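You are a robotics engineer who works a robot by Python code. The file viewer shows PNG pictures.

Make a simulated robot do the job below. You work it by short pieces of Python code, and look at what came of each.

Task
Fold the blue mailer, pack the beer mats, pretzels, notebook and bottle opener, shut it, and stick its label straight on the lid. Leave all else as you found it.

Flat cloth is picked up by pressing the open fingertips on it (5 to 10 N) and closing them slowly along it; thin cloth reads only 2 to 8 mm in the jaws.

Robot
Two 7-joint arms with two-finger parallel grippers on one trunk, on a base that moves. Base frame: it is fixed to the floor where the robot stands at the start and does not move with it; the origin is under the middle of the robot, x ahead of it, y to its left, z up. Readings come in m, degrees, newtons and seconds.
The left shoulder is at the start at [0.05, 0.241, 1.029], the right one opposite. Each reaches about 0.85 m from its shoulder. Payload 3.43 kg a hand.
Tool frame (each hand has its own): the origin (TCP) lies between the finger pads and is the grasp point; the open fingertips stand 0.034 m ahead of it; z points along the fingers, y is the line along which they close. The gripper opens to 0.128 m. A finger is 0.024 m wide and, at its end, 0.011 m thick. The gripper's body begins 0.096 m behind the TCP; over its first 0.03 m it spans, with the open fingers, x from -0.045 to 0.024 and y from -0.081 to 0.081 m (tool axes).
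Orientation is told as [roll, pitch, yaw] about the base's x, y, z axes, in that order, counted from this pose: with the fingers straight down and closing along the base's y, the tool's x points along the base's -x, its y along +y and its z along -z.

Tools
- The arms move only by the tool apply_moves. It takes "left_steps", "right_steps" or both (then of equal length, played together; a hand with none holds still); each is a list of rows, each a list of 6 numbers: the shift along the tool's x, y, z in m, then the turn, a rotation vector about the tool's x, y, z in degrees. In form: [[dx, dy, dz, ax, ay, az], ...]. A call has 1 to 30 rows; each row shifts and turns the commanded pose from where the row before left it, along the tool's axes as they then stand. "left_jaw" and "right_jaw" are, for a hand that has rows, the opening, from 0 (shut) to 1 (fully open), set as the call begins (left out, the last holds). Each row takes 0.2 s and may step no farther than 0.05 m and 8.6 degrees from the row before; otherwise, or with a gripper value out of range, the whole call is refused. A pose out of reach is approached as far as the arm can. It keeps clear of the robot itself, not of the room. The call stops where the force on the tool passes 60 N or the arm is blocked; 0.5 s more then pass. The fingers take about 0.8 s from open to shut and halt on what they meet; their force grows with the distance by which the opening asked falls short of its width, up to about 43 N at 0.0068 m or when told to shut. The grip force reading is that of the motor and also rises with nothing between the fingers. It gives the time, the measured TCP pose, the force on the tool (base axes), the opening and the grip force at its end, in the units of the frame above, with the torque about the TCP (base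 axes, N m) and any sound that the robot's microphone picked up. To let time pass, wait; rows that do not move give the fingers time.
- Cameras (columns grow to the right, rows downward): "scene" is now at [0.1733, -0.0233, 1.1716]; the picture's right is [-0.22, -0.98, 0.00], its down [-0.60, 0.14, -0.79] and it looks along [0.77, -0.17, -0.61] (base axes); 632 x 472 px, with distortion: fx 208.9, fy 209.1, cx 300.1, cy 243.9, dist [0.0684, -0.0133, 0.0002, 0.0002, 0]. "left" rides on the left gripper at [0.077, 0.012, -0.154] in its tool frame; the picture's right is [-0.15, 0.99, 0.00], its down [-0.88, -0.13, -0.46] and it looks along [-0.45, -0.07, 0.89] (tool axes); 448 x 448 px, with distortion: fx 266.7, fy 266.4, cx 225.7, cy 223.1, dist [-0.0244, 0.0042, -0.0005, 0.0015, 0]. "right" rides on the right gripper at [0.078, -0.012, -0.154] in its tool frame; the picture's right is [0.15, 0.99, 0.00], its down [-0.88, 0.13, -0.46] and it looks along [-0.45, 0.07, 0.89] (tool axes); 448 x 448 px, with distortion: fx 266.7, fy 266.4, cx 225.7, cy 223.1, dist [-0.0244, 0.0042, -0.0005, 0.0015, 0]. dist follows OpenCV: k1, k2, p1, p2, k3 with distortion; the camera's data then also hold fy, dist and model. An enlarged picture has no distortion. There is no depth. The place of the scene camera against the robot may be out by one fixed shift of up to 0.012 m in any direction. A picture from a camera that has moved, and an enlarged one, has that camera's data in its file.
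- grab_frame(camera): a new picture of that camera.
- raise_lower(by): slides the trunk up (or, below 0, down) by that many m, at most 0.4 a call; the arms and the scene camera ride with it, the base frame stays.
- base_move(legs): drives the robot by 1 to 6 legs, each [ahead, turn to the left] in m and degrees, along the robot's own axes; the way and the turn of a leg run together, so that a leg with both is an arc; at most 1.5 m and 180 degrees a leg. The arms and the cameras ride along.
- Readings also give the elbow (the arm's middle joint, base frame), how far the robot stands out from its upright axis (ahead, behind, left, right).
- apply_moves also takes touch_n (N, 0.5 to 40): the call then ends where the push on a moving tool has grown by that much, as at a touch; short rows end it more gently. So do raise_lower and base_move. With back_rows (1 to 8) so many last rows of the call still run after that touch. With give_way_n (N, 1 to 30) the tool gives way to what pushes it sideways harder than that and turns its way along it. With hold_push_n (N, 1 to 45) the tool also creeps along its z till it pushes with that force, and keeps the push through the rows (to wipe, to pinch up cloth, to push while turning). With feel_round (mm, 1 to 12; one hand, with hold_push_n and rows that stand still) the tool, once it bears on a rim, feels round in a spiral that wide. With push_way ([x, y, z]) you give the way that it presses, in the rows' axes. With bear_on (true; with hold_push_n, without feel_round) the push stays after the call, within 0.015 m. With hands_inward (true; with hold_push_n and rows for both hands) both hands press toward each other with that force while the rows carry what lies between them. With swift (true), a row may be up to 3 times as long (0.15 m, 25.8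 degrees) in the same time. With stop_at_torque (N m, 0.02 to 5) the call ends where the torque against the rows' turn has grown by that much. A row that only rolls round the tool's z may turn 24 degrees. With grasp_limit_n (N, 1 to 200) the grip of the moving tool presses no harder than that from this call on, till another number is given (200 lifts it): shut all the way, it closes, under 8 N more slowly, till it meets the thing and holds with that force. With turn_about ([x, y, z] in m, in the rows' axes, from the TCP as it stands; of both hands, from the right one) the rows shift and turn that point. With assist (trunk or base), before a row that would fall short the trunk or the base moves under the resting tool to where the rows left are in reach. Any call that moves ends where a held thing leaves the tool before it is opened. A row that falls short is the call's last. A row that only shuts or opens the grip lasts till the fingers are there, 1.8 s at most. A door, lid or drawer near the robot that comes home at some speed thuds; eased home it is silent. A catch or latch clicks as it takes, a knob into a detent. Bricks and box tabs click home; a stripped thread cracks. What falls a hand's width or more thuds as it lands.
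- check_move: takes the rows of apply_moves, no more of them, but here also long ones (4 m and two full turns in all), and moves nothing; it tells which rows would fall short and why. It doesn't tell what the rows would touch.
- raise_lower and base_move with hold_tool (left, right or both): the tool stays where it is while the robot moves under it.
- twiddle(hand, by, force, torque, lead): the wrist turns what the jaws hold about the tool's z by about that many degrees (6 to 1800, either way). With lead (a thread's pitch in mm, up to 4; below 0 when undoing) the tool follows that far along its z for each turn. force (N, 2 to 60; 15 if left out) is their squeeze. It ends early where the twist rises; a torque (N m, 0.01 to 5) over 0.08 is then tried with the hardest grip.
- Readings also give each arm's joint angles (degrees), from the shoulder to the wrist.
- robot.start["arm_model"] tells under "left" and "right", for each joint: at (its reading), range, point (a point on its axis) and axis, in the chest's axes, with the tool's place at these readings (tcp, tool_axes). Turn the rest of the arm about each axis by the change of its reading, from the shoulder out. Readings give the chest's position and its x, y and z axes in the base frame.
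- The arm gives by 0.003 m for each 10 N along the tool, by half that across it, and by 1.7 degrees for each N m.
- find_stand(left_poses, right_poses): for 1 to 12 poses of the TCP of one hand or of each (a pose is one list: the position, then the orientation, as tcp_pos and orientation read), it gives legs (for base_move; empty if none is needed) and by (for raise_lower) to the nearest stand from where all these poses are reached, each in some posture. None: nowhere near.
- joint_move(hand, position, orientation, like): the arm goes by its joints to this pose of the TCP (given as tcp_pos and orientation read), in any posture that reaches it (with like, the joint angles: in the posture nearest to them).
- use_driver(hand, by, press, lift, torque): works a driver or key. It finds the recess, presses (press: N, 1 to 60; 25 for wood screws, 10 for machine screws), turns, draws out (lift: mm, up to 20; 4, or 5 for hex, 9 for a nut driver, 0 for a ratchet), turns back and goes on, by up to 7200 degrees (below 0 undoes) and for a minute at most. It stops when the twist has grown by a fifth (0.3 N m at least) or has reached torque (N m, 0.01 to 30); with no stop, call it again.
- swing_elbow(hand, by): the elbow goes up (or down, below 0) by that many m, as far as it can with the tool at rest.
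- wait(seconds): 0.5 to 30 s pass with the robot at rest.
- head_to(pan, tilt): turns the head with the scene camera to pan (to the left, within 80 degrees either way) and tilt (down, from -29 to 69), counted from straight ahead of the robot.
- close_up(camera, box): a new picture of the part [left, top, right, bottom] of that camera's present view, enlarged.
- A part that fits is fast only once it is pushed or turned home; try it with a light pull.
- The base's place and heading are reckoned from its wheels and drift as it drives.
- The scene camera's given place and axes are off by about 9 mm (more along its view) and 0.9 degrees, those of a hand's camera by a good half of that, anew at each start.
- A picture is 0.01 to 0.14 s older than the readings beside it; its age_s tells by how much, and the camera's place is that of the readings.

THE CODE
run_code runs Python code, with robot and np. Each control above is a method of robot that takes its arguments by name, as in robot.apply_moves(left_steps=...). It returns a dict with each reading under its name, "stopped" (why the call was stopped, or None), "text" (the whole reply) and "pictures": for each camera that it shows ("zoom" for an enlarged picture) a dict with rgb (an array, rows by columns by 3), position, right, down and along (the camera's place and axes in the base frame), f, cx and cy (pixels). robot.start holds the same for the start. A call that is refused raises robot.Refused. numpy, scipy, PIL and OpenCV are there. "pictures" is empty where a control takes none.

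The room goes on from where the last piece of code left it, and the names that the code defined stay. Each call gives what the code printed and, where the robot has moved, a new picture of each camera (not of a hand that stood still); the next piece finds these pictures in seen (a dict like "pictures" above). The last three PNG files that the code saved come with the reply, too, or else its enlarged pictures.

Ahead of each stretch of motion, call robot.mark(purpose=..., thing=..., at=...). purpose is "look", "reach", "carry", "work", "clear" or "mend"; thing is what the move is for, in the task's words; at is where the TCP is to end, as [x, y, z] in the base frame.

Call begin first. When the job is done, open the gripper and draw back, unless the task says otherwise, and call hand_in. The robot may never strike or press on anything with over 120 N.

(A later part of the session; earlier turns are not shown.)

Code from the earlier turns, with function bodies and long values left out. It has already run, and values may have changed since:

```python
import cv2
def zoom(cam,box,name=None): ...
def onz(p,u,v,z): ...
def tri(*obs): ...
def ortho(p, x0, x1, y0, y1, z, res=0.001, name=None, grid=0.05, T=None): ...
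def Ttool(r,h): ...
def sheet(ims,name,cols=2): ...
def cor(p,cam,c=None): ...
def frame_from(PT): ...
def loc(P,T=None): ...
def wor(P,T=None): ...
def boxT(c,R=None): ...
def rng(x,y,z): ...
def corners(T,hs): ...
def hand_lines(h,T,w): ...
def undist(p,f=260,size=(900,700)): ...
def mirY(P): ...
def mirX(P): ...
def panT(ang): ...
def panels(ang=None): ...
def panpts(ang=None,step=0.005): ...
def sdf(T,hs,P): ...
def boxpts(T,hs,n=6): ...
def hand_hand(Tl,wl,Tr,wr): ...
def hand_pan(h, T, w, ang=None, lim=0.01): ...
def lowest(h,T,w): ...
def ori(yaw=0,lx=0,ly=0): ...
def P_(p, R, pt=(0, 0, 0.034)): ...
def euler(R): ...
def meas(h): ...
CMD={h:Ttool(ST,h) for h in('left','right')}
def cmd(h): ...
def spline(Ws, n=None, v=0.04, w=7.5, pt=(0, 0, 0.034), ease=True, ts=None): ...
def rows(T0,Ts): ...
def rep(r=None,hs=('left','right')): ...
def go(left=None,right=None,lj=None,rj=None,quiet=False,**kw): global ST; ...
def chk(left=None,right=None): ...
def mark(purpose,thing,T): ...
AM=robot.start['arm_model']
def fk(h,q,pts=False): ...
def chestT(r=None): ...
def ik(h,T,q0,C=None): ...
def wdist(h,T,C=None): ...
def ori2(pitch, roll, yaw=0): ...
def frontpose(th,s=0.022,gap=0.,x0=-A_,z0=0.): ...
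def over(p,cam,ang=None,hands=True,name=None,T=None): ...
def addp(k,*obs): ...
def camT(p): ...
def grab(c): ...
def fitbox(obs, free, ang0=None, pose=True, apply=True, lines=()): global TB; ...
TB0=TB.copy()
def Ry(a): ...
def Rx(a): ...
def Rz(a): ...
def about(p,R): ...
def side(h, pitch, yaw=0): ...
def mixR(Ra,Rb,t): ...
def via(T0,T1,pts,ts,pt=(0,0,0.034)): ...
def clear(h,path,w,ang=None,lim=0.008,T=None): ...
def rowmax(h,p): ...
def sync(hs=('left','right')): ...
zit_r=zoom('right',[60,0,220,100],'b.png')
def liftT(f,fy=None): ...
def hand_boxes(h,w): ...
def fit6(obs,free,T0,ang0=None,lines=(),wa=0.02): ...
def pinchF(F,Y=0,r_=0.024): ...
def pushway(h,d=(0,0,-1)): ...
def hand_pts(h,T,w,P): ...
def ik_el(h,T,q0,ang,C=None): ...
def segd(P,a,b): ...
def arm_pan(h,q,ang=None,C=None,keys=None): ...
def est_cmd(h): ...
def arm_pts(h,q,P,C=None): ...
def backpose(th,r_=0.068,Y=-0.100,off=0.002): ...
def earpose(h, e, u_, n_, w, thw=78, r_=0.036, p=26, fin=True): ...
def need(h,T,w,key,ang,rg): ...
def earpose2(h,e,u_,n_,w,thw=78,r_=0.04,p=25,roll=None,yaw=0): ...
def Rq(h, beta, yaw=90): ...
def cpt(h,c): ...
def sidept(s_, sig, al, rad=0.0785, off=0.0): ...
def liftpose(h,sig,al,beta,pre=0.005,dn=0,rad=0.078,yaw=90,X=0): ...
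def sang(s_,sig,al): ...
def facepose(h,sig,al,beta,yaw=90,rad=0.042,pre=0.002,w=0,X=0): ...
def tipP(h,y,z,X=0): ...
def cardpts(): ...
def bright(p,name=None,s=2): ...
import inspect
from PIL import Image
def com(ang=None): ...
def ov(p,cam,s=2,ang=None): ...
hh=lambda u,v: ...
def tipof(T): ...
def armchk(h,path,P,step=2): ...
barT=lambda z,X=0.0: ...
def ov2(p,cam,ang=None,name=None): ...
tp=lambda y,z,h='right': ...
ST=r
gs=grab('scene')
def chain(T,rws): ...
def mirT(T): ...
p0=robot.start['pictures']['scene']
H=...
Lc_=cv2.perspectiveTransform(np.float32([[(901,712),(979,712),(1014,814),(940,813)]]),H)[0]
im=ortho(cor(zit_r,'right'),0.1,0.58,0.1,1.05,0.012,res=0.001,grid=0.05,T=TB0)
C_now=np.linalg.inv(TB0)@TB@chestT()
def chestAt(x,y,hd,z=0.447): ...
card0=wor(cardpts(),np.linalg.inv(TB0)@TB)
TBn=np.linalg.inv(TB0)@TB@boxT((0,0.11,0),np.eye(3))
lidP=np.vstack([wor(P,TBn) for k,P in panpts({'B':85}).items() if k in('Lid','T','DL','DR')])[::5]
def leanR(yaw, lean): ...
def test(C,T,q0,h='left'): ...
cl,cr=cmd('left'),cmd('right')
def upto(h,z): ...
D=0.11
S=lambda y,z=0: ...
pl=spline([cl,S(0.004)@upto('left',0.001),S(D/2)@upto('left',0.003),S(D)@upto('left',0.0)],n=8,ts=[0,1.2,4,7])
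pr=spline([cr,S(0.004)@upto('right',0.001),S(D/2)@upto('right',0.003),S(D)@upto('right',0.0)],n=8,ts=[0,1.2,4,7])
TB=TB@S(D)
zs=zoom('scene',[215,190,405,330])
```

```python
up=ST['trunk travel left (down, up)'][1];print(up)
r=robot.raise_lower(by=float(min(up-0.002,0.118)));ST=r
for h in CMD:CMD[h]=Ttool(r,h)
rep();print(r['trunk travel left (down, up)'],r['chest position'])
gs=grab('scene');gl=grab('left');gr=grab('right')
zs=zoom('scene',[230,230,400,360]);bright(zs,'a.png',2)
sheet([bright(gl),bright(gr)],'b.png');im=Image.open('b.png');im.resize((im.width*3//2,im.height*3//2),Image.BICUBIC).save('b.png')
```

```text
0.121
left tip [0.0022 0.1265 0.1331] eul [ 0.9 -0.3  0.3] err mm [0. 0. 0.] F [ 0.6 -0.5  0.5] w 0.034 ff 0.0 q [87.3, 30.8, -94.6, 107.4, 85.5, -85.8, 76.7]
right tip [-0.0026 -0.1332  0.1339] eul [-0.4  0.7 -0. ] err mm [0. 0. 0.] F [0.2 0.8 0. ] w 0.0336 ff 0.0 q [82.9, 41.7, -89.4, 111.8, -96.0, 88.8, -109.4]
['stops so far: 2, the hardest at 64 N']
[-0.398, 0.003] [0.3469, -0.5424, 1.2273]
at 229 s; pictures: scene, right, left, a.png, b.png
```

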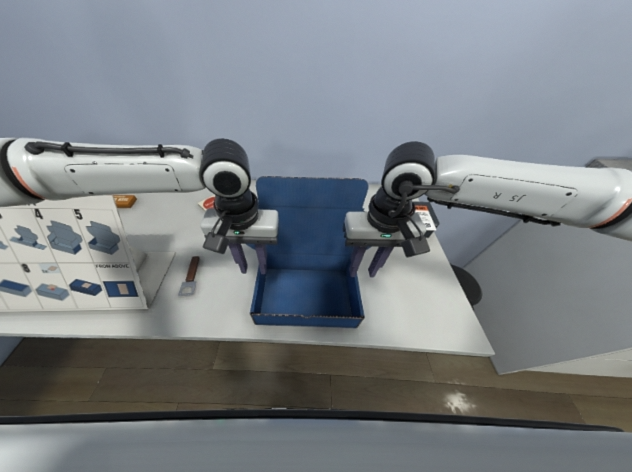

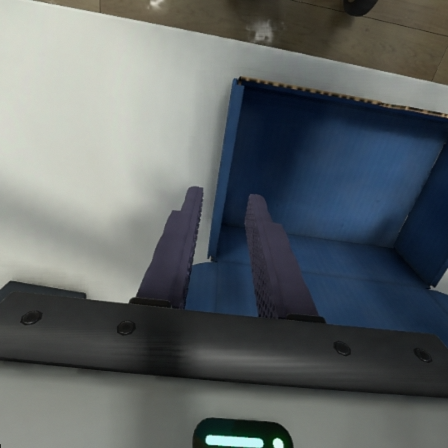

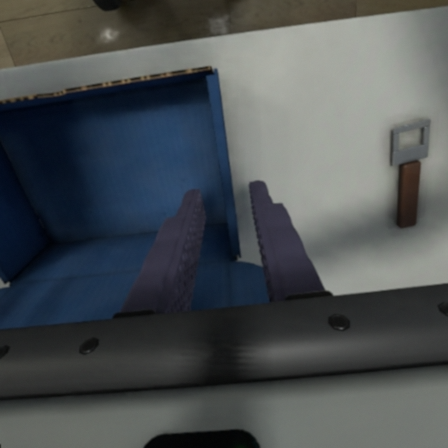

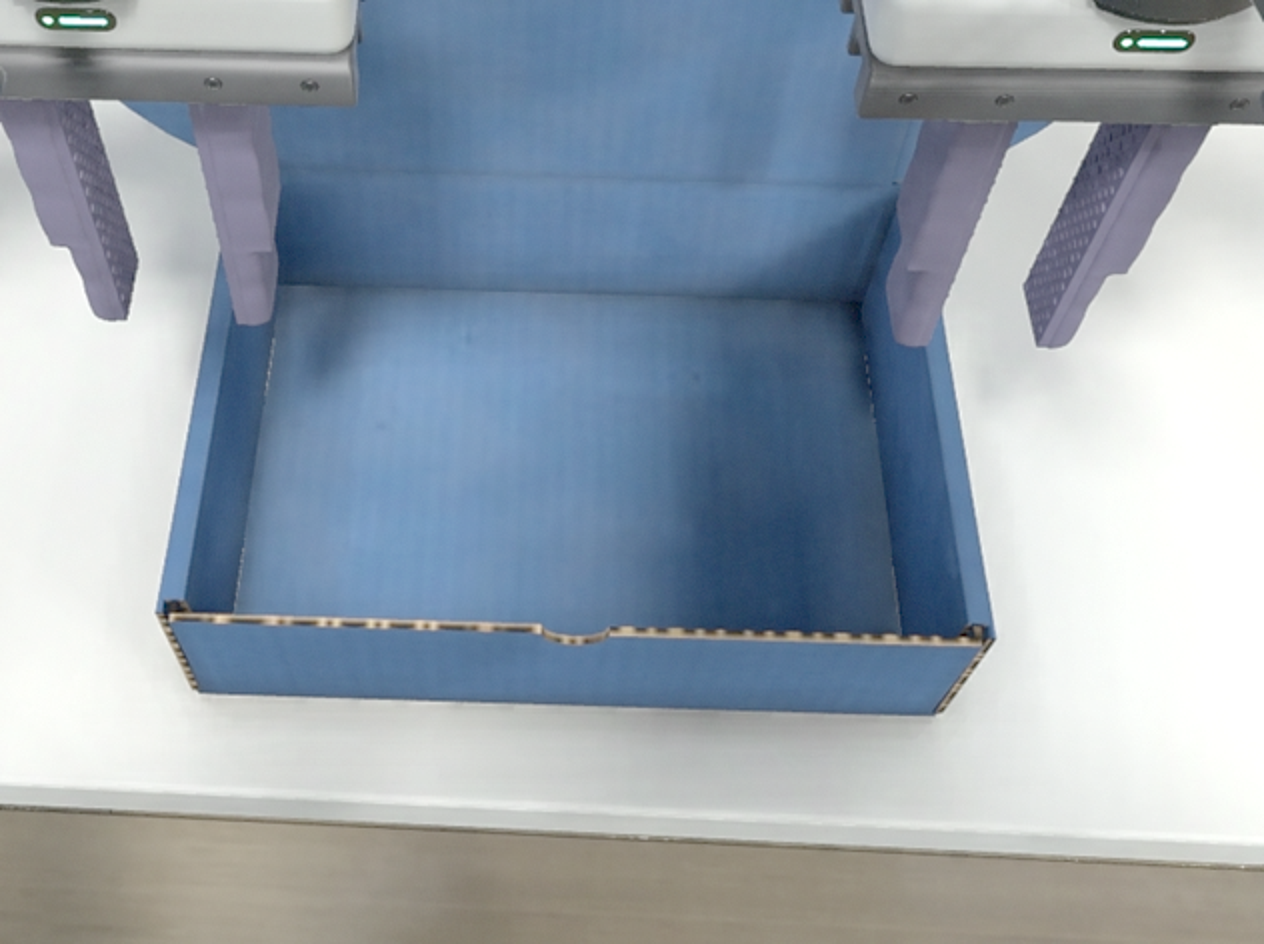

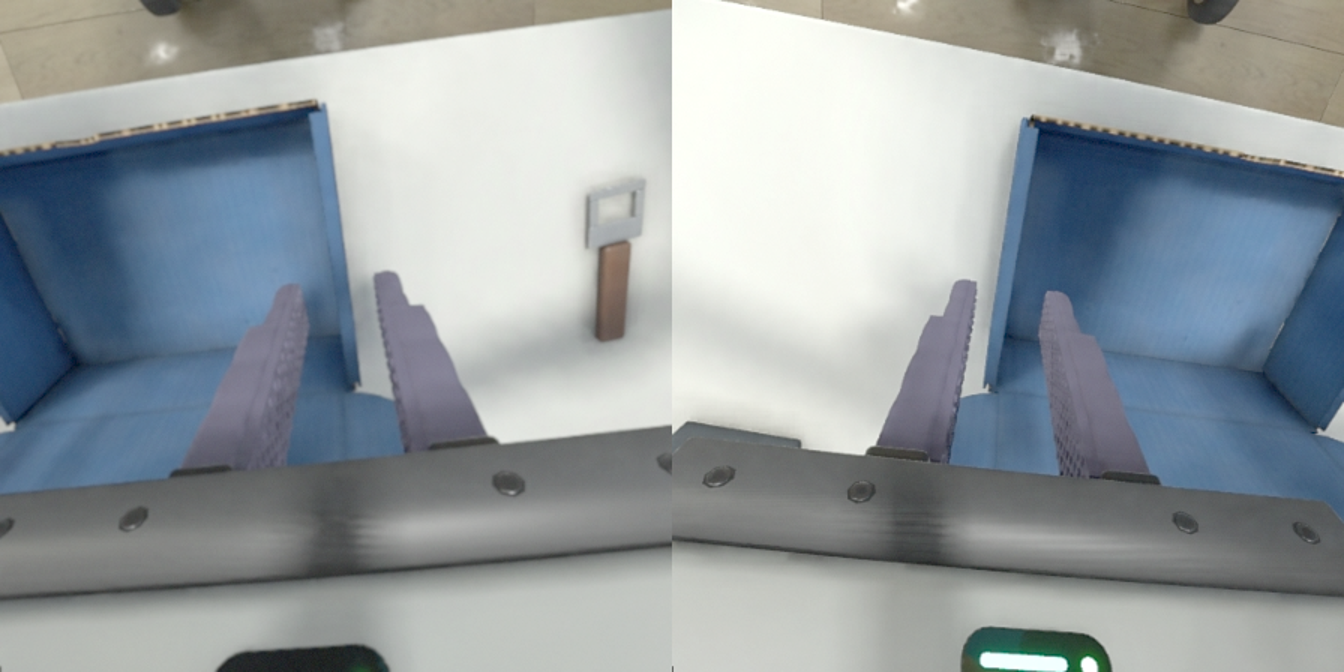

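```python
h15=lambda u,v:(u/1.5-0.17,v/1.5-0.17)
obs=[('scene',zs,*hh(170,617),'F',(-0.169,0.131,-0.00125)),('scene',zs,*hh(982,642),'F',(-0.169,-0.131,-0.00125)),('scene',zs,*hh(197,691),'base',(-0.088,0.135,-0.0025)),('scene',zs,*hh(937,714),'base',(-0.088,-0.135,-0.0025)),
('scene',zs,*hh(277,285),'base',(0.0855,0.1257)),('scene',zs,*hh(862,302),'base',(0.0855,-0.1257)),
('left',gl,*h15(316,102),'F',(-0.169,0.131,-0.00125)),('right',gr,*h15(1033-672,119),'F',(-0.169,-0.131,-0.00125)),('left',gl,*h15(77,364),'base',(0.0855,-0.1257)),('right',gr,*h15(1264-672,372),'base',(0.0855,0.1257)),
('left',gl,*h15(356,387),'B',(0.167,0.131,-0.00125)),('right',gr,*h15(988-672,387),'B',(0.167,-0.131,-0.00125))]
fitbox(obs,['F','B'],apply=True);print(np.round(np.linalg.inv(TB0)@TB,4))
q=cor(gs,'scene')
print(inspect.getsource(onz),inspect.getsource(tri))
for uv in((21,339),(1,364)):print('floor',np.round(loc(onz(q,*uv,0.0),TB0),3))
q0=cor(p0,'scene')
for uv in((0,386),(12,380)):print('floor0',np.round(loc(onz(q0,*uv,0.0),TB0),3))
zo=zoom('scene',[155,245,225,305]);zol=zoom('left',[350,110,448,240]);zc=zoom('scene',[70,180,190,320])
sheet([zo['rgb'],zol['rgb'],zc['rgb']],'a.png')
```

```text
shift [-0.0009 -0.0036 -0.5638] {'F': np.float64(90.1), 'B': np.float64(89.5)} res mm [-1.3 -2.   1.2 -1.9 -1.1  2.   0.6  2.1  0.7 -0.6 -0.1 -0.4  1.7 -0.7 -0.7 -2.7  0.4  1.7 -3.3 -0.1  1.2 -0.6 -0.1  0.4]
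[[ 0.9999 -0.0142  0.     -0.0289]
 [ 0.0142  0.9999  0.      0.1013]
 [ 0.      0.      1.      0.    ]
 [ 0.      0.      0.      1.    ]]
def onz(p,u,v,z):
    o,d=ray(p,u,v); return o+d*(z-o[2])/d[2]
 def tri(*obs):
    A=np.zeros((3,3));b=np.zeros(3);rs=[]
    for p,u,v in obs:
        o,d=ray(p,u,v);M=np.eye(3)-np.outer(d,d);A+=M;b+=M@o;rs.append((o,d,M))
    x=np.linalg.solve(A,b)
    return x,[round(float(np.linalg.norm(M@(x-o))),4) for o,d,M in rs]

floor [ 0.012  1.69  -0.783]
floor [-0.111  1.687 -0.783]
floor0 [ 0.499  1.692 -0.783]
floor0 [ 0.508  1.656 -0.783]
at 229 s; pictures: a.png
```

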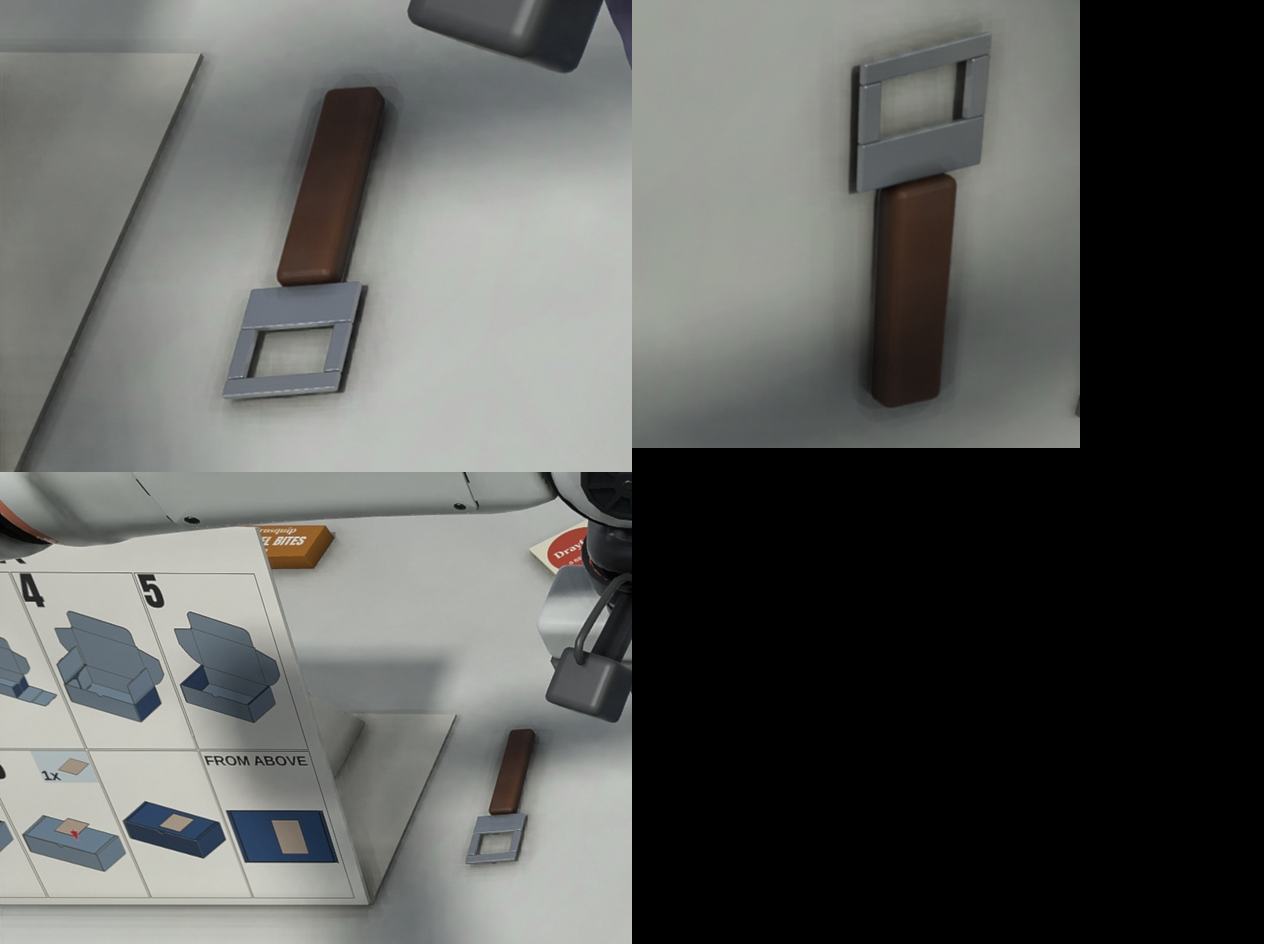

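```python
qs,ql=cor(zo,'scene'),cor(zol,'left')
LM={}
for nm,a,b in[('oFL',(222,397),(359,33)),('oFR',(340,391),(228,66)),('oBR',(362,283),(225,192)),('oBL',(251,289),(348,163)),('hL',(325,91),(308,396)),('hR',(379,89),(255,406))]:
    x,e=tri((qs,*a),(ql,*b));LM[nm]=loc(x,TB0);print(nm,LM[nm].round(4),e,loc(onz(qs,*a,0.7826+0.002),TB0).round(4))
LM['cardfoot']=loc(onz(qs,201,54,0.7826),TB0);LM['cardfront']=loc(onz(cor(zc,'scene'),370,904-472,0.7826),TB0);print(LM['cardfoot'],LM['cardfront'])
print(np.round(loc(onz(cor(zc,'scene'),314,568-472,0.7796),TB0),3),np.round(loc(onz(cor(zc,'scene'),334,541-472,0.7796),TB0),3))
TBt=np.linalg.inv(TB0)@TB   # box in the table frame
x,y,hd=ST['robot x, y, heading'];print(loc((x,y,0.78),TB0),hd-np.degrees(np.arctan2(TB0[1,0],TB0[0,0])))
# where the left TCP ends
Tc_=boxT((-0.443+0.026,0.119+0.5,0),Rz(-93))@np.linalg.inv(boxT((-0.443,0.119,0),Rz(1.65)))@TBt@meas('left')
robot.mark(purpose='reach',thing='beer mats',at=[round(float(v),3) for v in (TB0@Tc_)[:3,3]])
r=robot.base_move(legs=[[0,-94.5],[-0.5,0]]);ST=r
for h in CMD:CMD[h]=Ttool(r,h)
x,y,hd=ST['robot x, y, heading'];print(r['stopped'],loc((x,y,0.78),TB0),hd-14.06,r['stands out'])
r=robot.head_to(pan=72,tilt=42);ST=r;print(r['text'][-200:])
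```

```text
oFL [-0.0444  0.4677 -0.0038] [0.0003, 0.0003] [-0.047   0.4638  0.002 ]
oFR [-0.0382  0.4281 -0.0079] [0.0006, 0.0006] [-0.0428  0.4222  0.002 ]
oBR [ 0.0068  0.4355 -0.0091] [0.0002, 0.0002] [0.001  0.4292 0.002 ]
oBL [-0.0003  0.4739 -0.0038] [0.0003, 0.0003] [-0.0035  0.47    0.002 ]
hL [ 0.0938  0.4798 -0.0053] [0.0011, 0.0011] [0.0877 0.4745 0.002 ]
hR [0.0883 0.451  0.0064] [0.0013, 0.0013] [0.0898 0.4527 0.002 ]
[0.1051 0.5341 0.    ] [-0.0844  0.5274  0.    ]
[ 0.304  0.781 -0.003] [ 0.351  0.782 -0.003]
[-0.4418  0.1188 -0.0026] 1.636161062925595
None [-0.4377  0.6156 -0.0026] -90.66 [0.46, 0.28, 0.441, 0.491]
, 0.441, 0.491]
chest position: [0.2283, -0.0553, 1.2286]
chest axes: [[0.2314, -0.9728, 0.0], [0.9728, 0.2314, 0.0], [0.0, 0.0, 1.0]]
head pan, tilt: [71.9, 42.0]
stops so far: 2, the hardest at 64 N
at 238 s; pictures: scene, right, left
```

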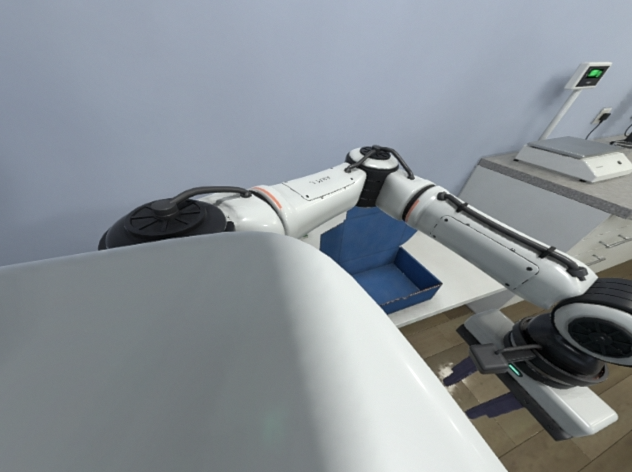

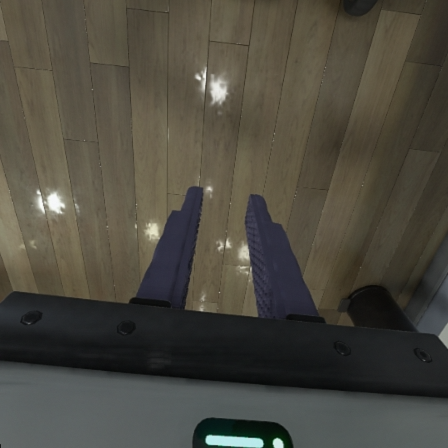

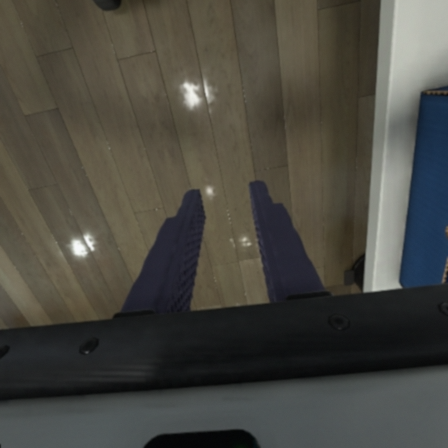

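```python
zs=zoom('scene',[310,195,470,325]);zl=zoom('left',[330,70,448,300]);gl=grab('left')
sheet([ov(zs,'scene'),ov(zl,'left'),bright(zs),bright(zl)],'a.png')
```

```text
at 238 s; pictures: a.png
```

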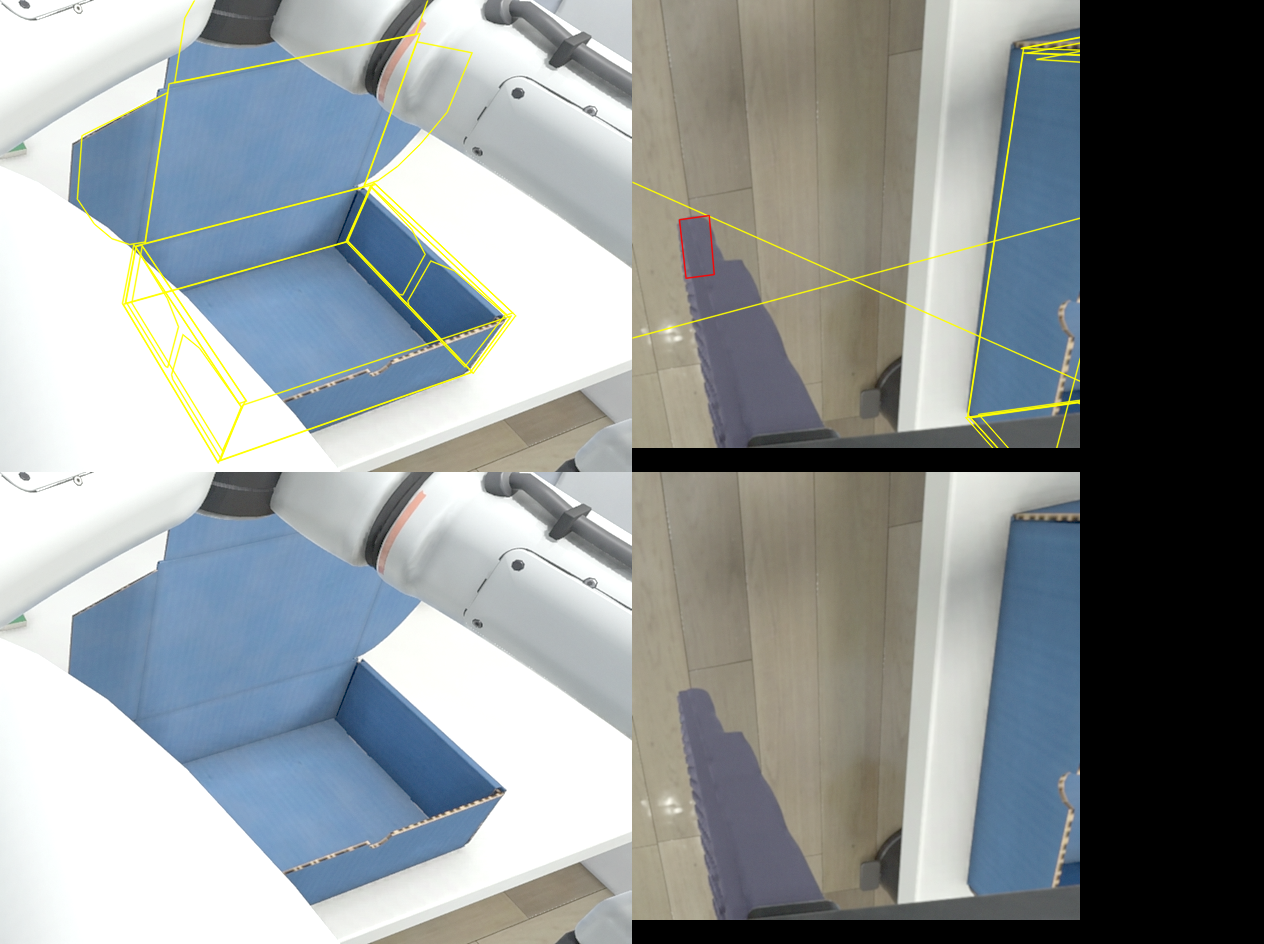

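```python
obs=[('scene',zs,501,791-472,'F',(-0.169,-0.131,-0.00125)),('scene',zs,465,847-472,'base',(-0.088,-0.135,-0.0025)),('scene',zs,335,718-472,'base',(0.0855,-0.1257)),('scene',zs,358,661-472,'B',(0.167,-0.131,-0.00125)),
('scene',zs,73,616-472,'DL',(0.305,0.194)),('scene',zs,158,562-472,'Lid',(0.337,0.122)),
('left',zl,1012-632,516-472,'base',(-0.088,0.135,-0.0025)),('left',zl,968-632,887-472,'base',(-0.088,-0.135,-0.0025))]
fitbox(obs,['Lid'],apply=True)
TB0=TB@np.linalg.inv(TBt)
t2b=lambda p:loc(wor(p,TB0))
IT={'mats':t2b((0.338,0.475,0)),'pretz':t2b((0.327,0.85,0)),'note':t2b((0.355,0.26,0)),'open':t2b((0.045,0.457,0))}
print({k:v.round(3) for k,v in IT.items()},wor(AM['left']['point'][1],chestT()).round(3))
c0=cmd('left');print(tipof(c0).round(3),euler(c0[:3,:3]).round(1))
def lidpts():return np.vstack([P for k,P in panpts().items() if k in('Lid','T','DL','DR')])[::4]
def boxall():return np.vstack(list(panpts().values()))[::3]
def audit(h,path,w,step=1):
    q=np.array(ST[h+'_joint angles'],float);cp,lp=cardpts(),lidpts();o=[]
    for T in path[::step]:
        q,e=ik(h,T,q);o.append((arm_pts(h,q,cp),arm_pts(h,q,lp),hand_pts(h,T,w,cp)[0],hand_pts(h,T,w,lp)[0],wdist(h,T),e))
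    o=np.array(o);print('arm-card %.3f arm-lid %.3f hand-card %.3f hand-lid %.3f wd %.3f..%.3f ikerr %.1f'%(*o[:,:4].min(0),o[:,4].min(),o[:,4].max(),o[:,5].max()),'q end',q.round(0))
    return o
Rm_=leanR(-45,12);G=P_(IT['mats']+[0,0,0.0],Rm_);PRE=G@boxT((0,0,-0.085),np.eye(3))
Wt=via(c0,PRE,[(-0.13,0.17,0.15),(0.01,0.28,0.15),(0.15,0.32,0.135),(0.29,0.362,0.11)],[0.2,0.45,0.7,0.92])
pa=spline(Wt,v=0.045);print(len(pa));audit('left',pa+[G],0.118);print(chk(pa+[G]))
```

```text
shift [-0.0016  0.009   1.4201] {'Lid': np.float64(-2.9)} res mm [ 3.2 -1.9  0.4 -0.5 -2.9 -1.3  1.3 -3.4 -0.8 -0.3  1.  -0.1 -0.8 -8.  -1.3 -5.2]
{'mats': array([0.372, 0.368, 0.   ]), 'pretz': array([0.366, 0.744, 0.   ]), 'note': array([0.386, 0.153, 0.   ]), 'open': array([0.079, 0.355, 0.   ])} [-0.149  0.46   0.446]
[-0.308  0.102  0.134] [  0.9  -0.2 -93.1]
18
arm-card 0.067 arm-lid 0.104 hand-card 0.021 hand-lid 0.080 wd 0.215..0.517 ikerr 7.2 q end [  70.  110. -122.   72.  122.  -33.   -7.]
left hand would fall short: row 8, 9, 10 (row 8: joint 4 at its end (1 is at the shoulder); short by 0.035 m and 2.0 degrees; another posture of the arm reaches the last pose; with assist the robot looks for a place from which the rows are in reach)
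at 238 s; pictures: scene
```

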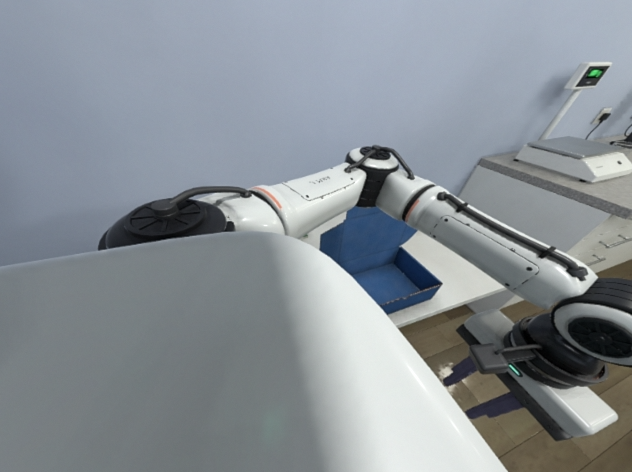

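```python
Wt=[c0,P_((-0.16,0.13,0.145),ori(-86)),P_((-0.01,0.2,0.145),ori(-72)),P_((0.075,0.285,0.135),ori(-62)),P_((0.17,0.31,0.125),leanR(-54,2)),P_((0.29,0.36,0.105),leanR(-47,9)),PRE]
pa=spline(Wt,v=0.045);print(len(pa));audit('left',pa+[G],0.118);print(chk(pa+[G]))
```

```text
18
arm-card 0.095 arm-lid 0.092 hand-card 0.046 hand-lid 0.032 wd 0.281..0.517 ikerr 0.0 q end [  79.  113. -125.   72.  113.  -37.   -3.]
every row is in reach
at 238 s; pictures: scene
```

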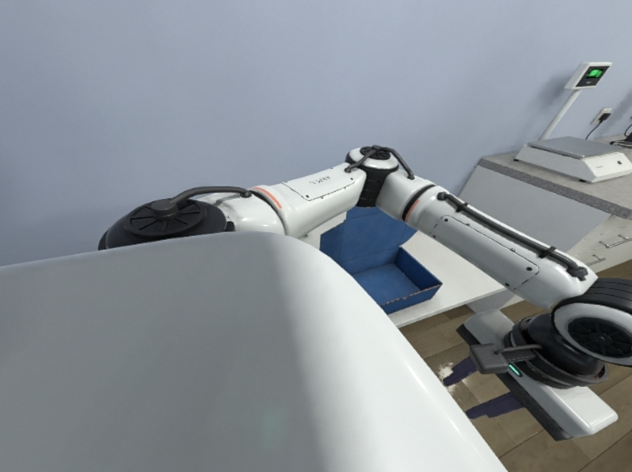

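```python
mark('reach','beer mats',G)
r=go(left=pa,lj=0.118)
print(loc(r['left_elbow']).round(3),arm_pts('left',np.array(r['left_joint angles']),cardpts()))
gl=grab('left');bright(gl,'a.png',2)
im=ortho(cor(gl,'left'),0.25,0.5,0.24,0.5,0.014,res=0.0004,grid=0.05,T=TB);Image.fromarray(im).save('b.png')
```

```text
left tip [0.36   0.3798 0.0819] eul [  0.  -12.1 -45.1] err mm [ 0.4 -1.2 -1.3] F [-0.  -0.1 -0.1] w 0.1185 ff 0.0 q [95.3, 128.4, -108.8, 83.2, 87.5, -63.0, 3.7]
["left joints allow a turn about the tool's z of: [170.0, -170.0]", 'stops so far: 2, the hardest at 64 N']
[0.114 0.624 0.424] 0.092
at 242 s; pictures: scene, left, a.png, b.png
```

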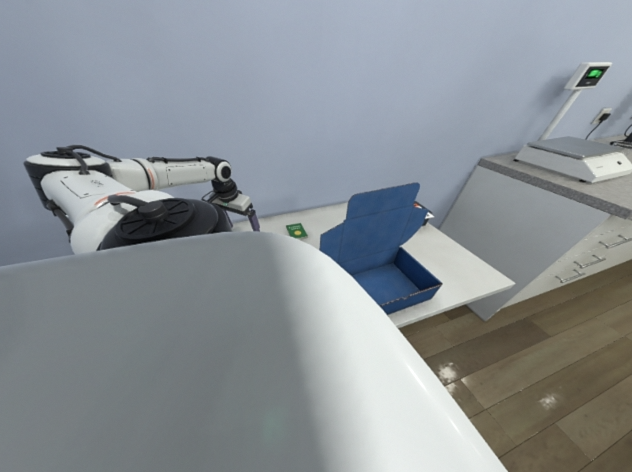

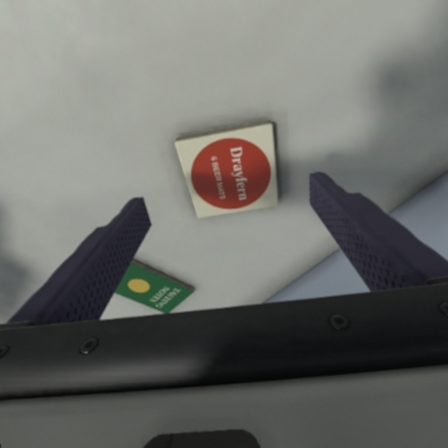

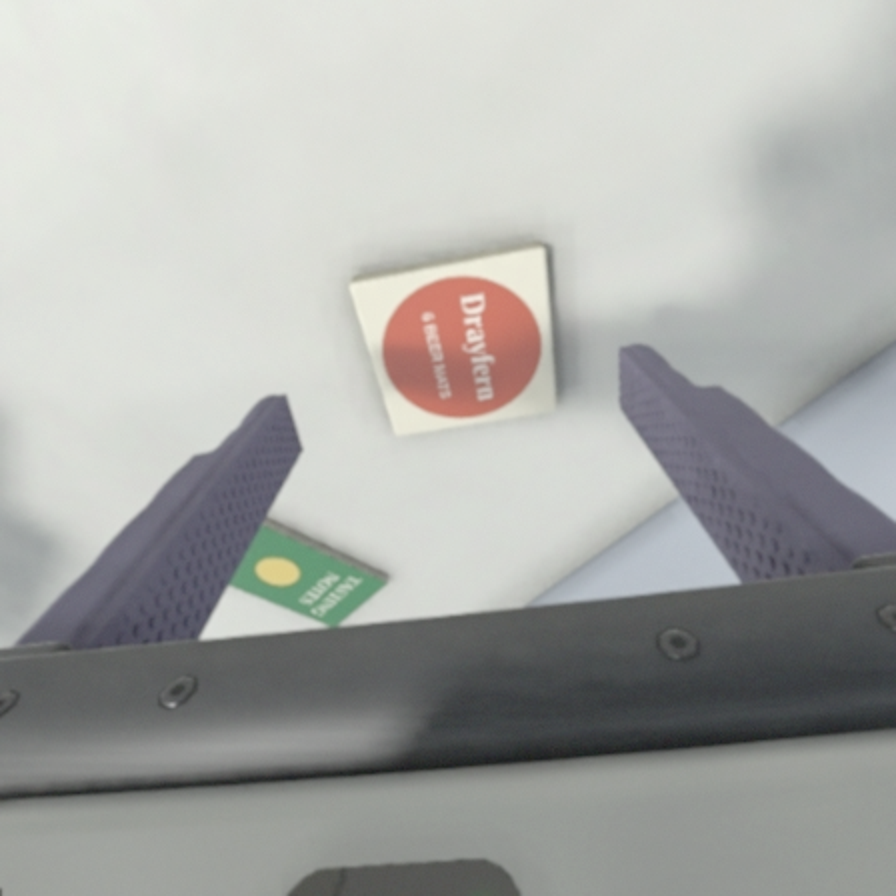

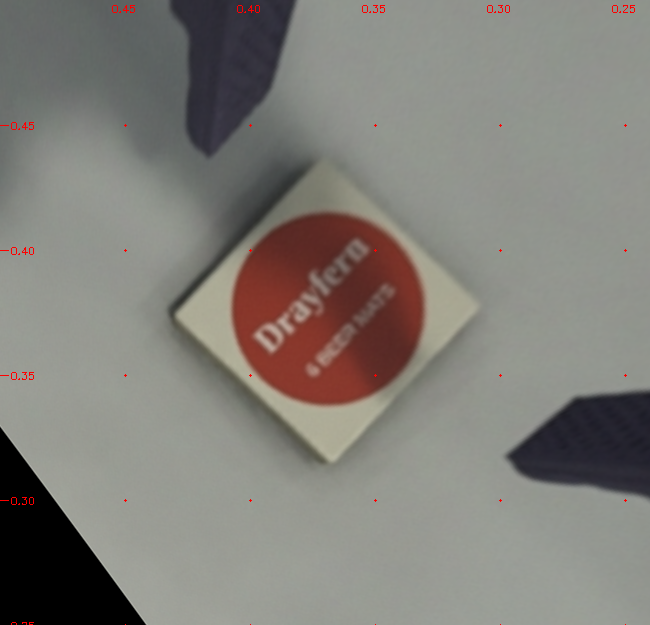

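```python
Rm_=leanR(-43.5,12);G=P_((0.377,0.368,0.003),Rm_)
r=go(left=spline([cmd('left'),G@boxT((0,0,-0.035),np.eye(3)),G],n=6))
r=go(left=[cmd('left')],lj=0.0,grasp_limit_n=20)
RP=leanR(-90,12);PM=P_((0.0,-0.064,0.006),RP);OV=P_((-0.006,0.01,0.112),leanR(-90,10))
c0=cmd('left')
Wt=[c0,c0@boxT((0,0,-0.035),np.eye(3)),P_((0.30,0.345,0.095),leanR(-50,9)),P_((0.17,0.305,0.12),leanR(-60,2)),P_((0.07,0.285,0.125),leanR(-70,-2)),P_((-0.012,0.19,0.125),leanR(-82,0)),OV]
pa=spline(Wt,v=0.042);print(len(pa));audit('left',pa+[PM],0.087);print(chk(pa+[PM]))
```

```text
left tip [0.3787 0.3671 0.002 ] eul [  0.2 -12.1 -43.6] err mm [ 1.6 -1.  -1.1] F [-1.3  0.5 -0.3] w 0.1185 ff 0.1 q [105.2, 120.7, -127.8, 70.2, 90.4, -52.2, 1.5]
["left joints allow a turn about the tool's z of: [170.0, -170.0]", 'stops so far: 2, the hardest at 64 N']
left tip [0.3787 0.3671 0.0019] eul [  0.1 -12.1 -43.6] err mm [ 1.6 -0.9 -1.2] F [-0.  -0.4  0. ] w 0.088 ff 20.2 q [105.2, 120.7, -127.9, 70.2, 90.4, -52.2, 1.5]
['left_mean force: [-0.01, -0.09, 0.2]', 'right_mean force: [0.04, 0.08, 0.01]', "left joints allow a turn about the tool's z of: [170.0, -170.0]", 'stops so far: 2, the hardest at 64 N']
18
arm-card 0.079 arm-lid 0.012 hand-card 0.047 hand-lid 0.026 wd 0.279..0.522 ikerr 0.0 q end [ 58.  53. -71.  70.  70. -66.  21.]
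every row is in reach
at 246 s; pictures: scene, left
```

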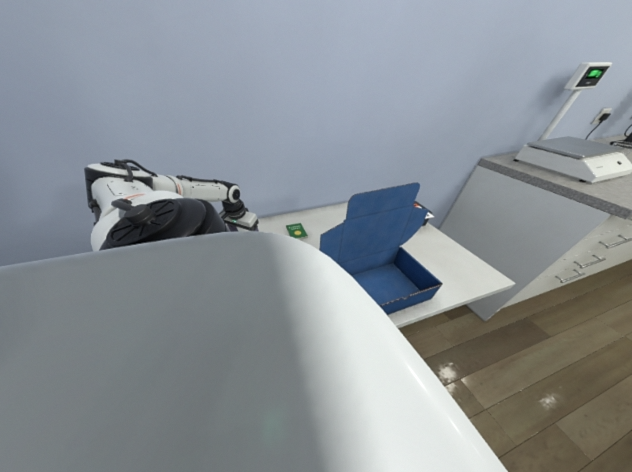

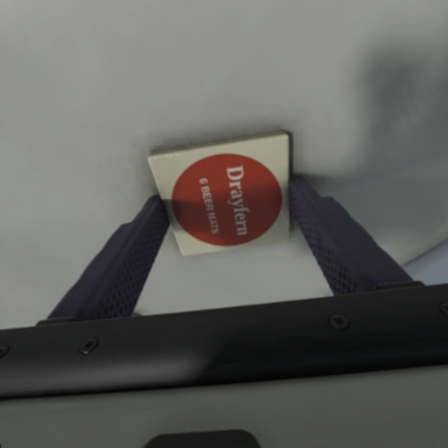

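```python
OV=P_((-0.012,0.01,0.112),leanR(-90,10));Wt[-1]=OV
pa=spline(Wt,v=0.042);o=audit('left',pa,0.087);print(o[:,1])
mark('carry','beer mats',PM)
r=go(left=pa)
print(loc(r['left_elbow']).round(3),arm_pts('left',np.array(r['left_joint angles']),lidpts()))
gl=grab('left');ov2(gl,'left',None,'a.png');bright(gl,'b.png',2)
```

```text
arm-card 0.079 arm-lid 0.052 hand-card 0.047 hand-lid 0.042 wd 0.279..0.511 ikerr 0.0 q end [ 64.  68. -69.  98.  75. -79.  32.]
[0.269 0.265 0.241 0.213 0.186 0.158 0.133 0.113 0.101 0.096 0.097 0.094 0.082 0.07  0.062 0.06  0.059 0.052]
left tip [-0.0093  0.0078  0.1118] eul [  0.1 -10.  -89.7] err mm [ 2.6 -2.2 -0.2] F [ 0.2  0.  -0.6] w 0.0879 ff 19.6 q [87.4, 69.0, -98.7, 97.3, 82.0, -70.8, 33.1]
["left joints allow a turn about the tool's z of: [200.0, -140.0]", 'stops so far: 2, the hardest at 64 N']
[0.126 0.317 0.433] 0.058
at 250 s; pictures: scene, left, a.png, b.png
```

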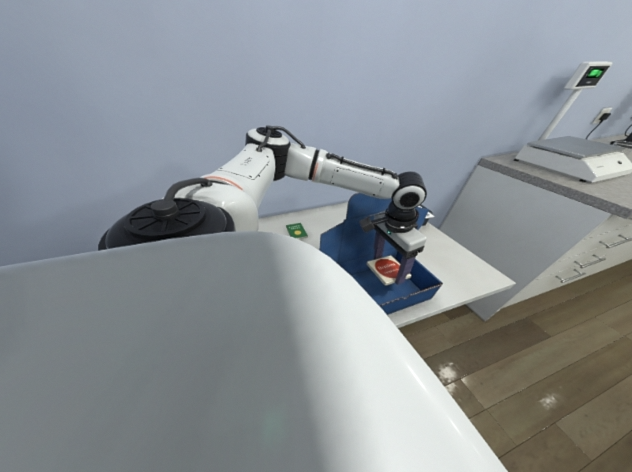

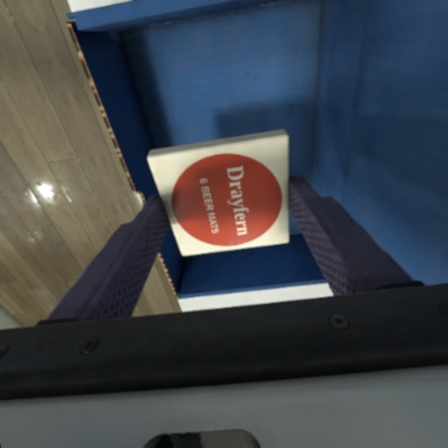

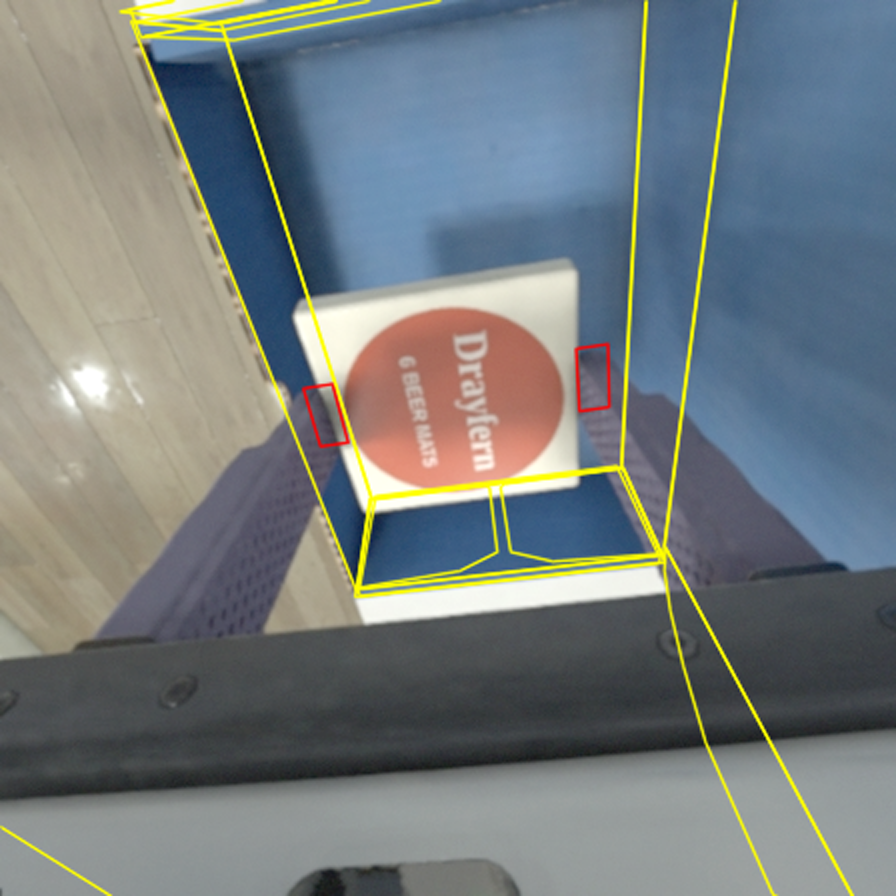

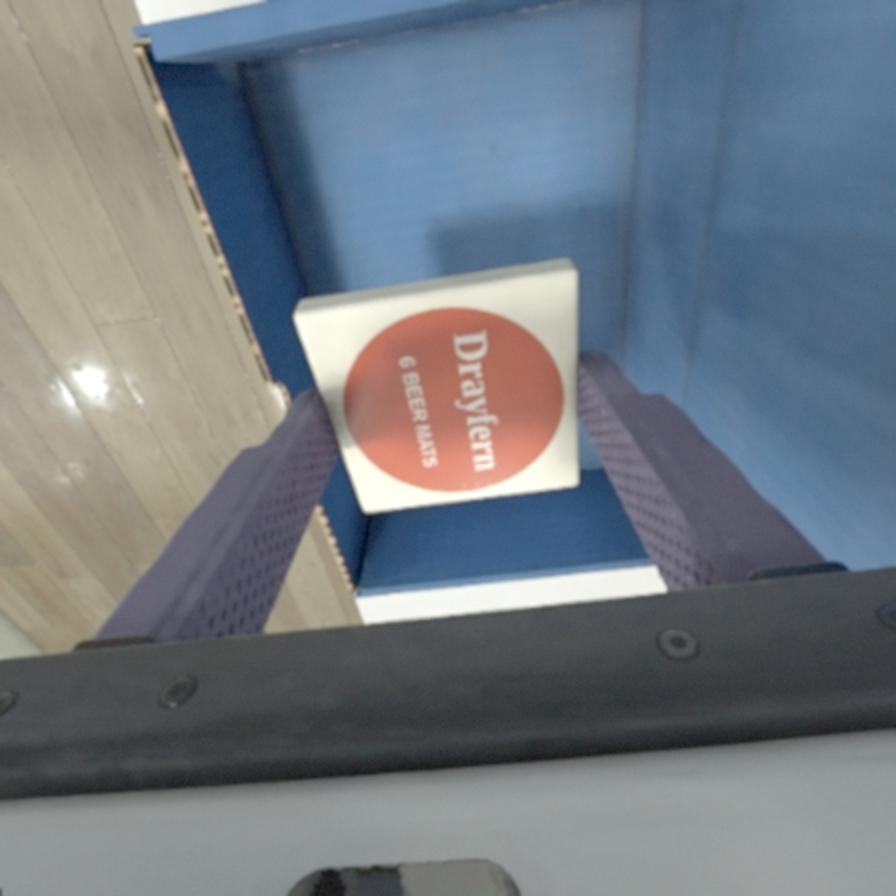

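```python
obs=[('left',gl,*hh(141,46),'F',(-0.169,0.131,-0.00125)),('left',gl,*hh(243,63),'base',(-0.0855,0.1257)),('left',gl,*hh(357,597),'base',(-0.088,-0.136,0.0835)),('left',gl,*hh(654,565),'base',(0.088,-0.136,0.0835))]
ln=[('left',gl,*hh(641,10),'base',(0.0855,0.1),(0.0855,-0.1)),('left',gl,*hh(624,350),'base',(0.0855,0.1),(0.0855,-0.1)),('left',gl,*hh(595,470),'base',(0.08,-0.1257),(-0.08,-0.1257)),('left',gl,*hh(540,8),'base',(0.08,0.1257),(-0.08,0.1257))]
TBold=TB.copy();fitbox(obs,[],lines=ln)
# the shelf things keep their measured place in the world
IT={k:loc(wor(v,TBold)) for k,v in IT.items()}
PM=P_((-0.008,-0.063,0.0055),RP)
pa=spline([cmd('left'),P_((-0.009,-0.045,0.065),RP),P_((-0.008,-0.062,0.022),RP),PM],n=8);o=audit('left',pa,0.087);print(o[:,1])
if o[:,1].min()>0.015:
    r=go(left=pa)
    print(loc(r['left_elbow']).round(3),arm_pts('left',np.array(r['left_joint angles']),lidpts()))
```

```text
shift [-0.0002 -0.0068 -0.5525] {} res mm [-0.4  0.  -2.6 -0.7 -0.5  5.3  3.7  5.6 -1.5 -0.4 -0.3 -0.1]
arm-card 0.138 arm-lid 0.017 hand-card 0.302 hand-lid 0.035 wd 0.441..0.525 ikerr 0.0 q end [ 67.  52. -86.  69.  77. -60.  22.]
[0.058 0.051 0.042 0.034 0.027 0.021 0.02  0.017]
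left tip [-0.0057 -0.0636  0.0066] eul [  0.2 -12.3 -89.6] err mm [ 2.2 -0.4  1. ] F [-0.1 -0.6  0. ] w 0.0879 ff 20.3 q [76.0, 52.2, -100.9, 69.7, 83.8, -55.2, 23.8]
["left joints allow a turn about the tool's z of: [190.0, -150.0]", 'stops so far: 2, the hardest at 64 N']
[0.072 0.255 0.39 ] 0.019
at 252 s; pictures: scene, left
```

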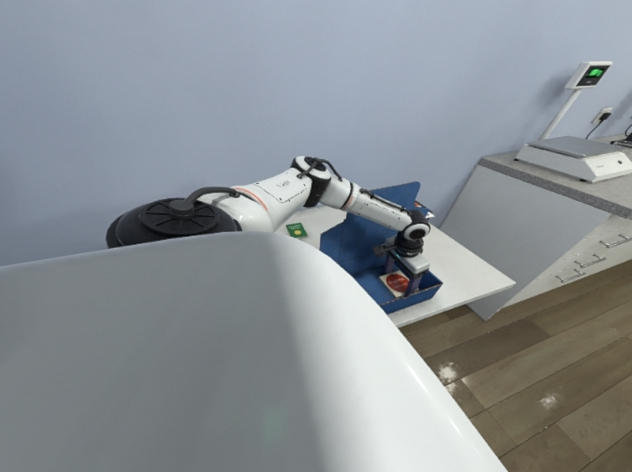

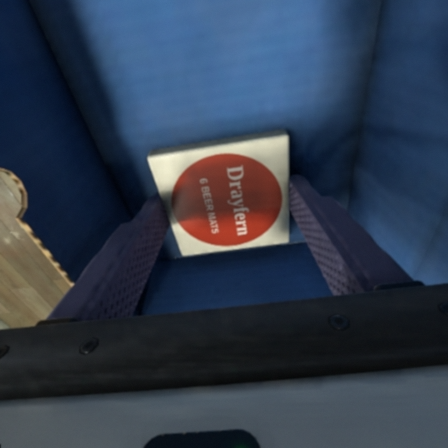

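```python
PM2=S(0,-0.003)@cmd('left')
r=go(left=[PM2])
mark('clear','beer mats',S(0,0.11)@PM2)
r=go(left=[PM2],lj=0.104)
TB0=TB@np.linalg.inv(TBt)
IT={'pretz':t2b((0.327,0.85,0)),'note':t2b((0.355,0.26,0)),'open':t2b((0.045,0.457,0))};print(IT, t2b((0.338,0.475,0)))
c0=cmd('left')
RZ=leanR(88,22);G=P_(IT['pretz']+[0,-0.008,0.004],RZ);PRE=P_(IT['pretz']+[-0.002,-0.04,0.095],leanR(88,18))
Wt=[c0,P_((-0.01,-0.045,0.075),leanR(-90,12)),P_((-0.02,0.03,0.13),leanR(-80,7)),P_((-0.015,0.19,0.135),leanR(-55,0)),P_((0.07,0.29,0.13),leanR(-28,0)),P_((0.2,0.33,0.125),leanR(0,3)),P_((0.31,0.46,0.12),leanR(38,10)),P_((0.355,0.62,0.11),leanR(72,16)),PRE]
pa=spline(Wt,v=0.046,w=8.0);print(len(pa));o=audit('left',pa+[G],0.104);print(o[:,:5].round(3).T);print(chk(pa[:29]+[G]))
```

```text
left tip [-0.0055 -0.0637  0.0051] eul [  0.2 -12.2 -89.7] err mm [ 2.4 -0.6  2.5] F [-1.   0.6  2.4] w 0.0879 ff 19.9 q [75.7, 52.0, -100.7, 69.1, 84.1, -55.2, 23.3]
["left joints allow a turn about the tool's z of: [190.0, -150.0]", 'stops so far: 2, the hardest at 64 N']
left tip [-0.0058 -0.0632  0.0028] eul [  0.1 -12.2 -89.8] err mm [ 2.2 -0.1  0.2] F [ 1.1 -0.8  0.1] w 0.1037 ff 0.0 q [75.6, 51.9, -100.7, 69.0, 84.1, -55.0, 23.3]
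['left_mean force: [-0.19, 0.86, 2.42]', 'right_mean force: [0.17, 0.33, 0.18]', "left joints allow a turn about the tool's z of: [190.0, -150.0]", 'stops so far: 2, the hardest at 64 N']
{'pretz': array([0.3664, 0.7436, 0.    ]), 'note': array([0.3861, 0.1533, 0.    ]), 'open': array([0.0789, 0.3546, 0.    ])} [0.3721 0.3685 0.    ]
27
arm-card 0.072 arm-lid 0.022 hand-card 0.053 hand-lid 0.027 wd 0.277..0.575 ikerr 0.0 q end [  95.  128. -139.   47.   97.  -59.  105.]
[[0.148 0.145 0.143 0.139 0.13  0.121 0.117 0.115 0.114 0.119 0.118 0.099 0.09  0.092 0.098 0.102 0.108 0.116 0.126 0.138 0.15  0.161 0.172 0.176
  0.169 0.16  0.154 0.072]
 [0.022 0.032 0.05  0.071 0.073 0.073 0.079 0.09  0.101 0.106 0.106 0.111 0.118 0.133 0.152 0.172 0.197 0.223 0.25  0.275 0.301 0.329 0.359 0.381
  0.381 0.381 0.381 0.373]
 [0.349 0.342 0.328 0.304 0.276 0.247 0.222 0.192 0.15  0.113 0.08  0.06  0.053 0.062 0.071 0.069 0.069 0.073 0.08  0.089 0.104 0.122 0.142 0.163
  0.175 0.185 0.19  0.211]
 [0.027 0.029 0.035 0.043 0.043 0.039 0.045 0.053 0.066 0.067 0.054 0.042 0.05  0.075 0.108 0.141 0.165 0.183 0.202 0.221 0.244 0.273 0.305 0.336
  0.369 0.4   0.418 0.437]
 [0.516 0.496 0.473 0.438 0.407 0.371 0.336 0.31  0.286 0.277 0.283 0.296 0.32  0.347 0.369 0.384 0.398 0.411 0.422 0.433 0.447 0.461 0.477 0.493
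  0.514 0.534 0.545 0.575]]
every row is in reach
at 253 s; pictures: scene, left
```

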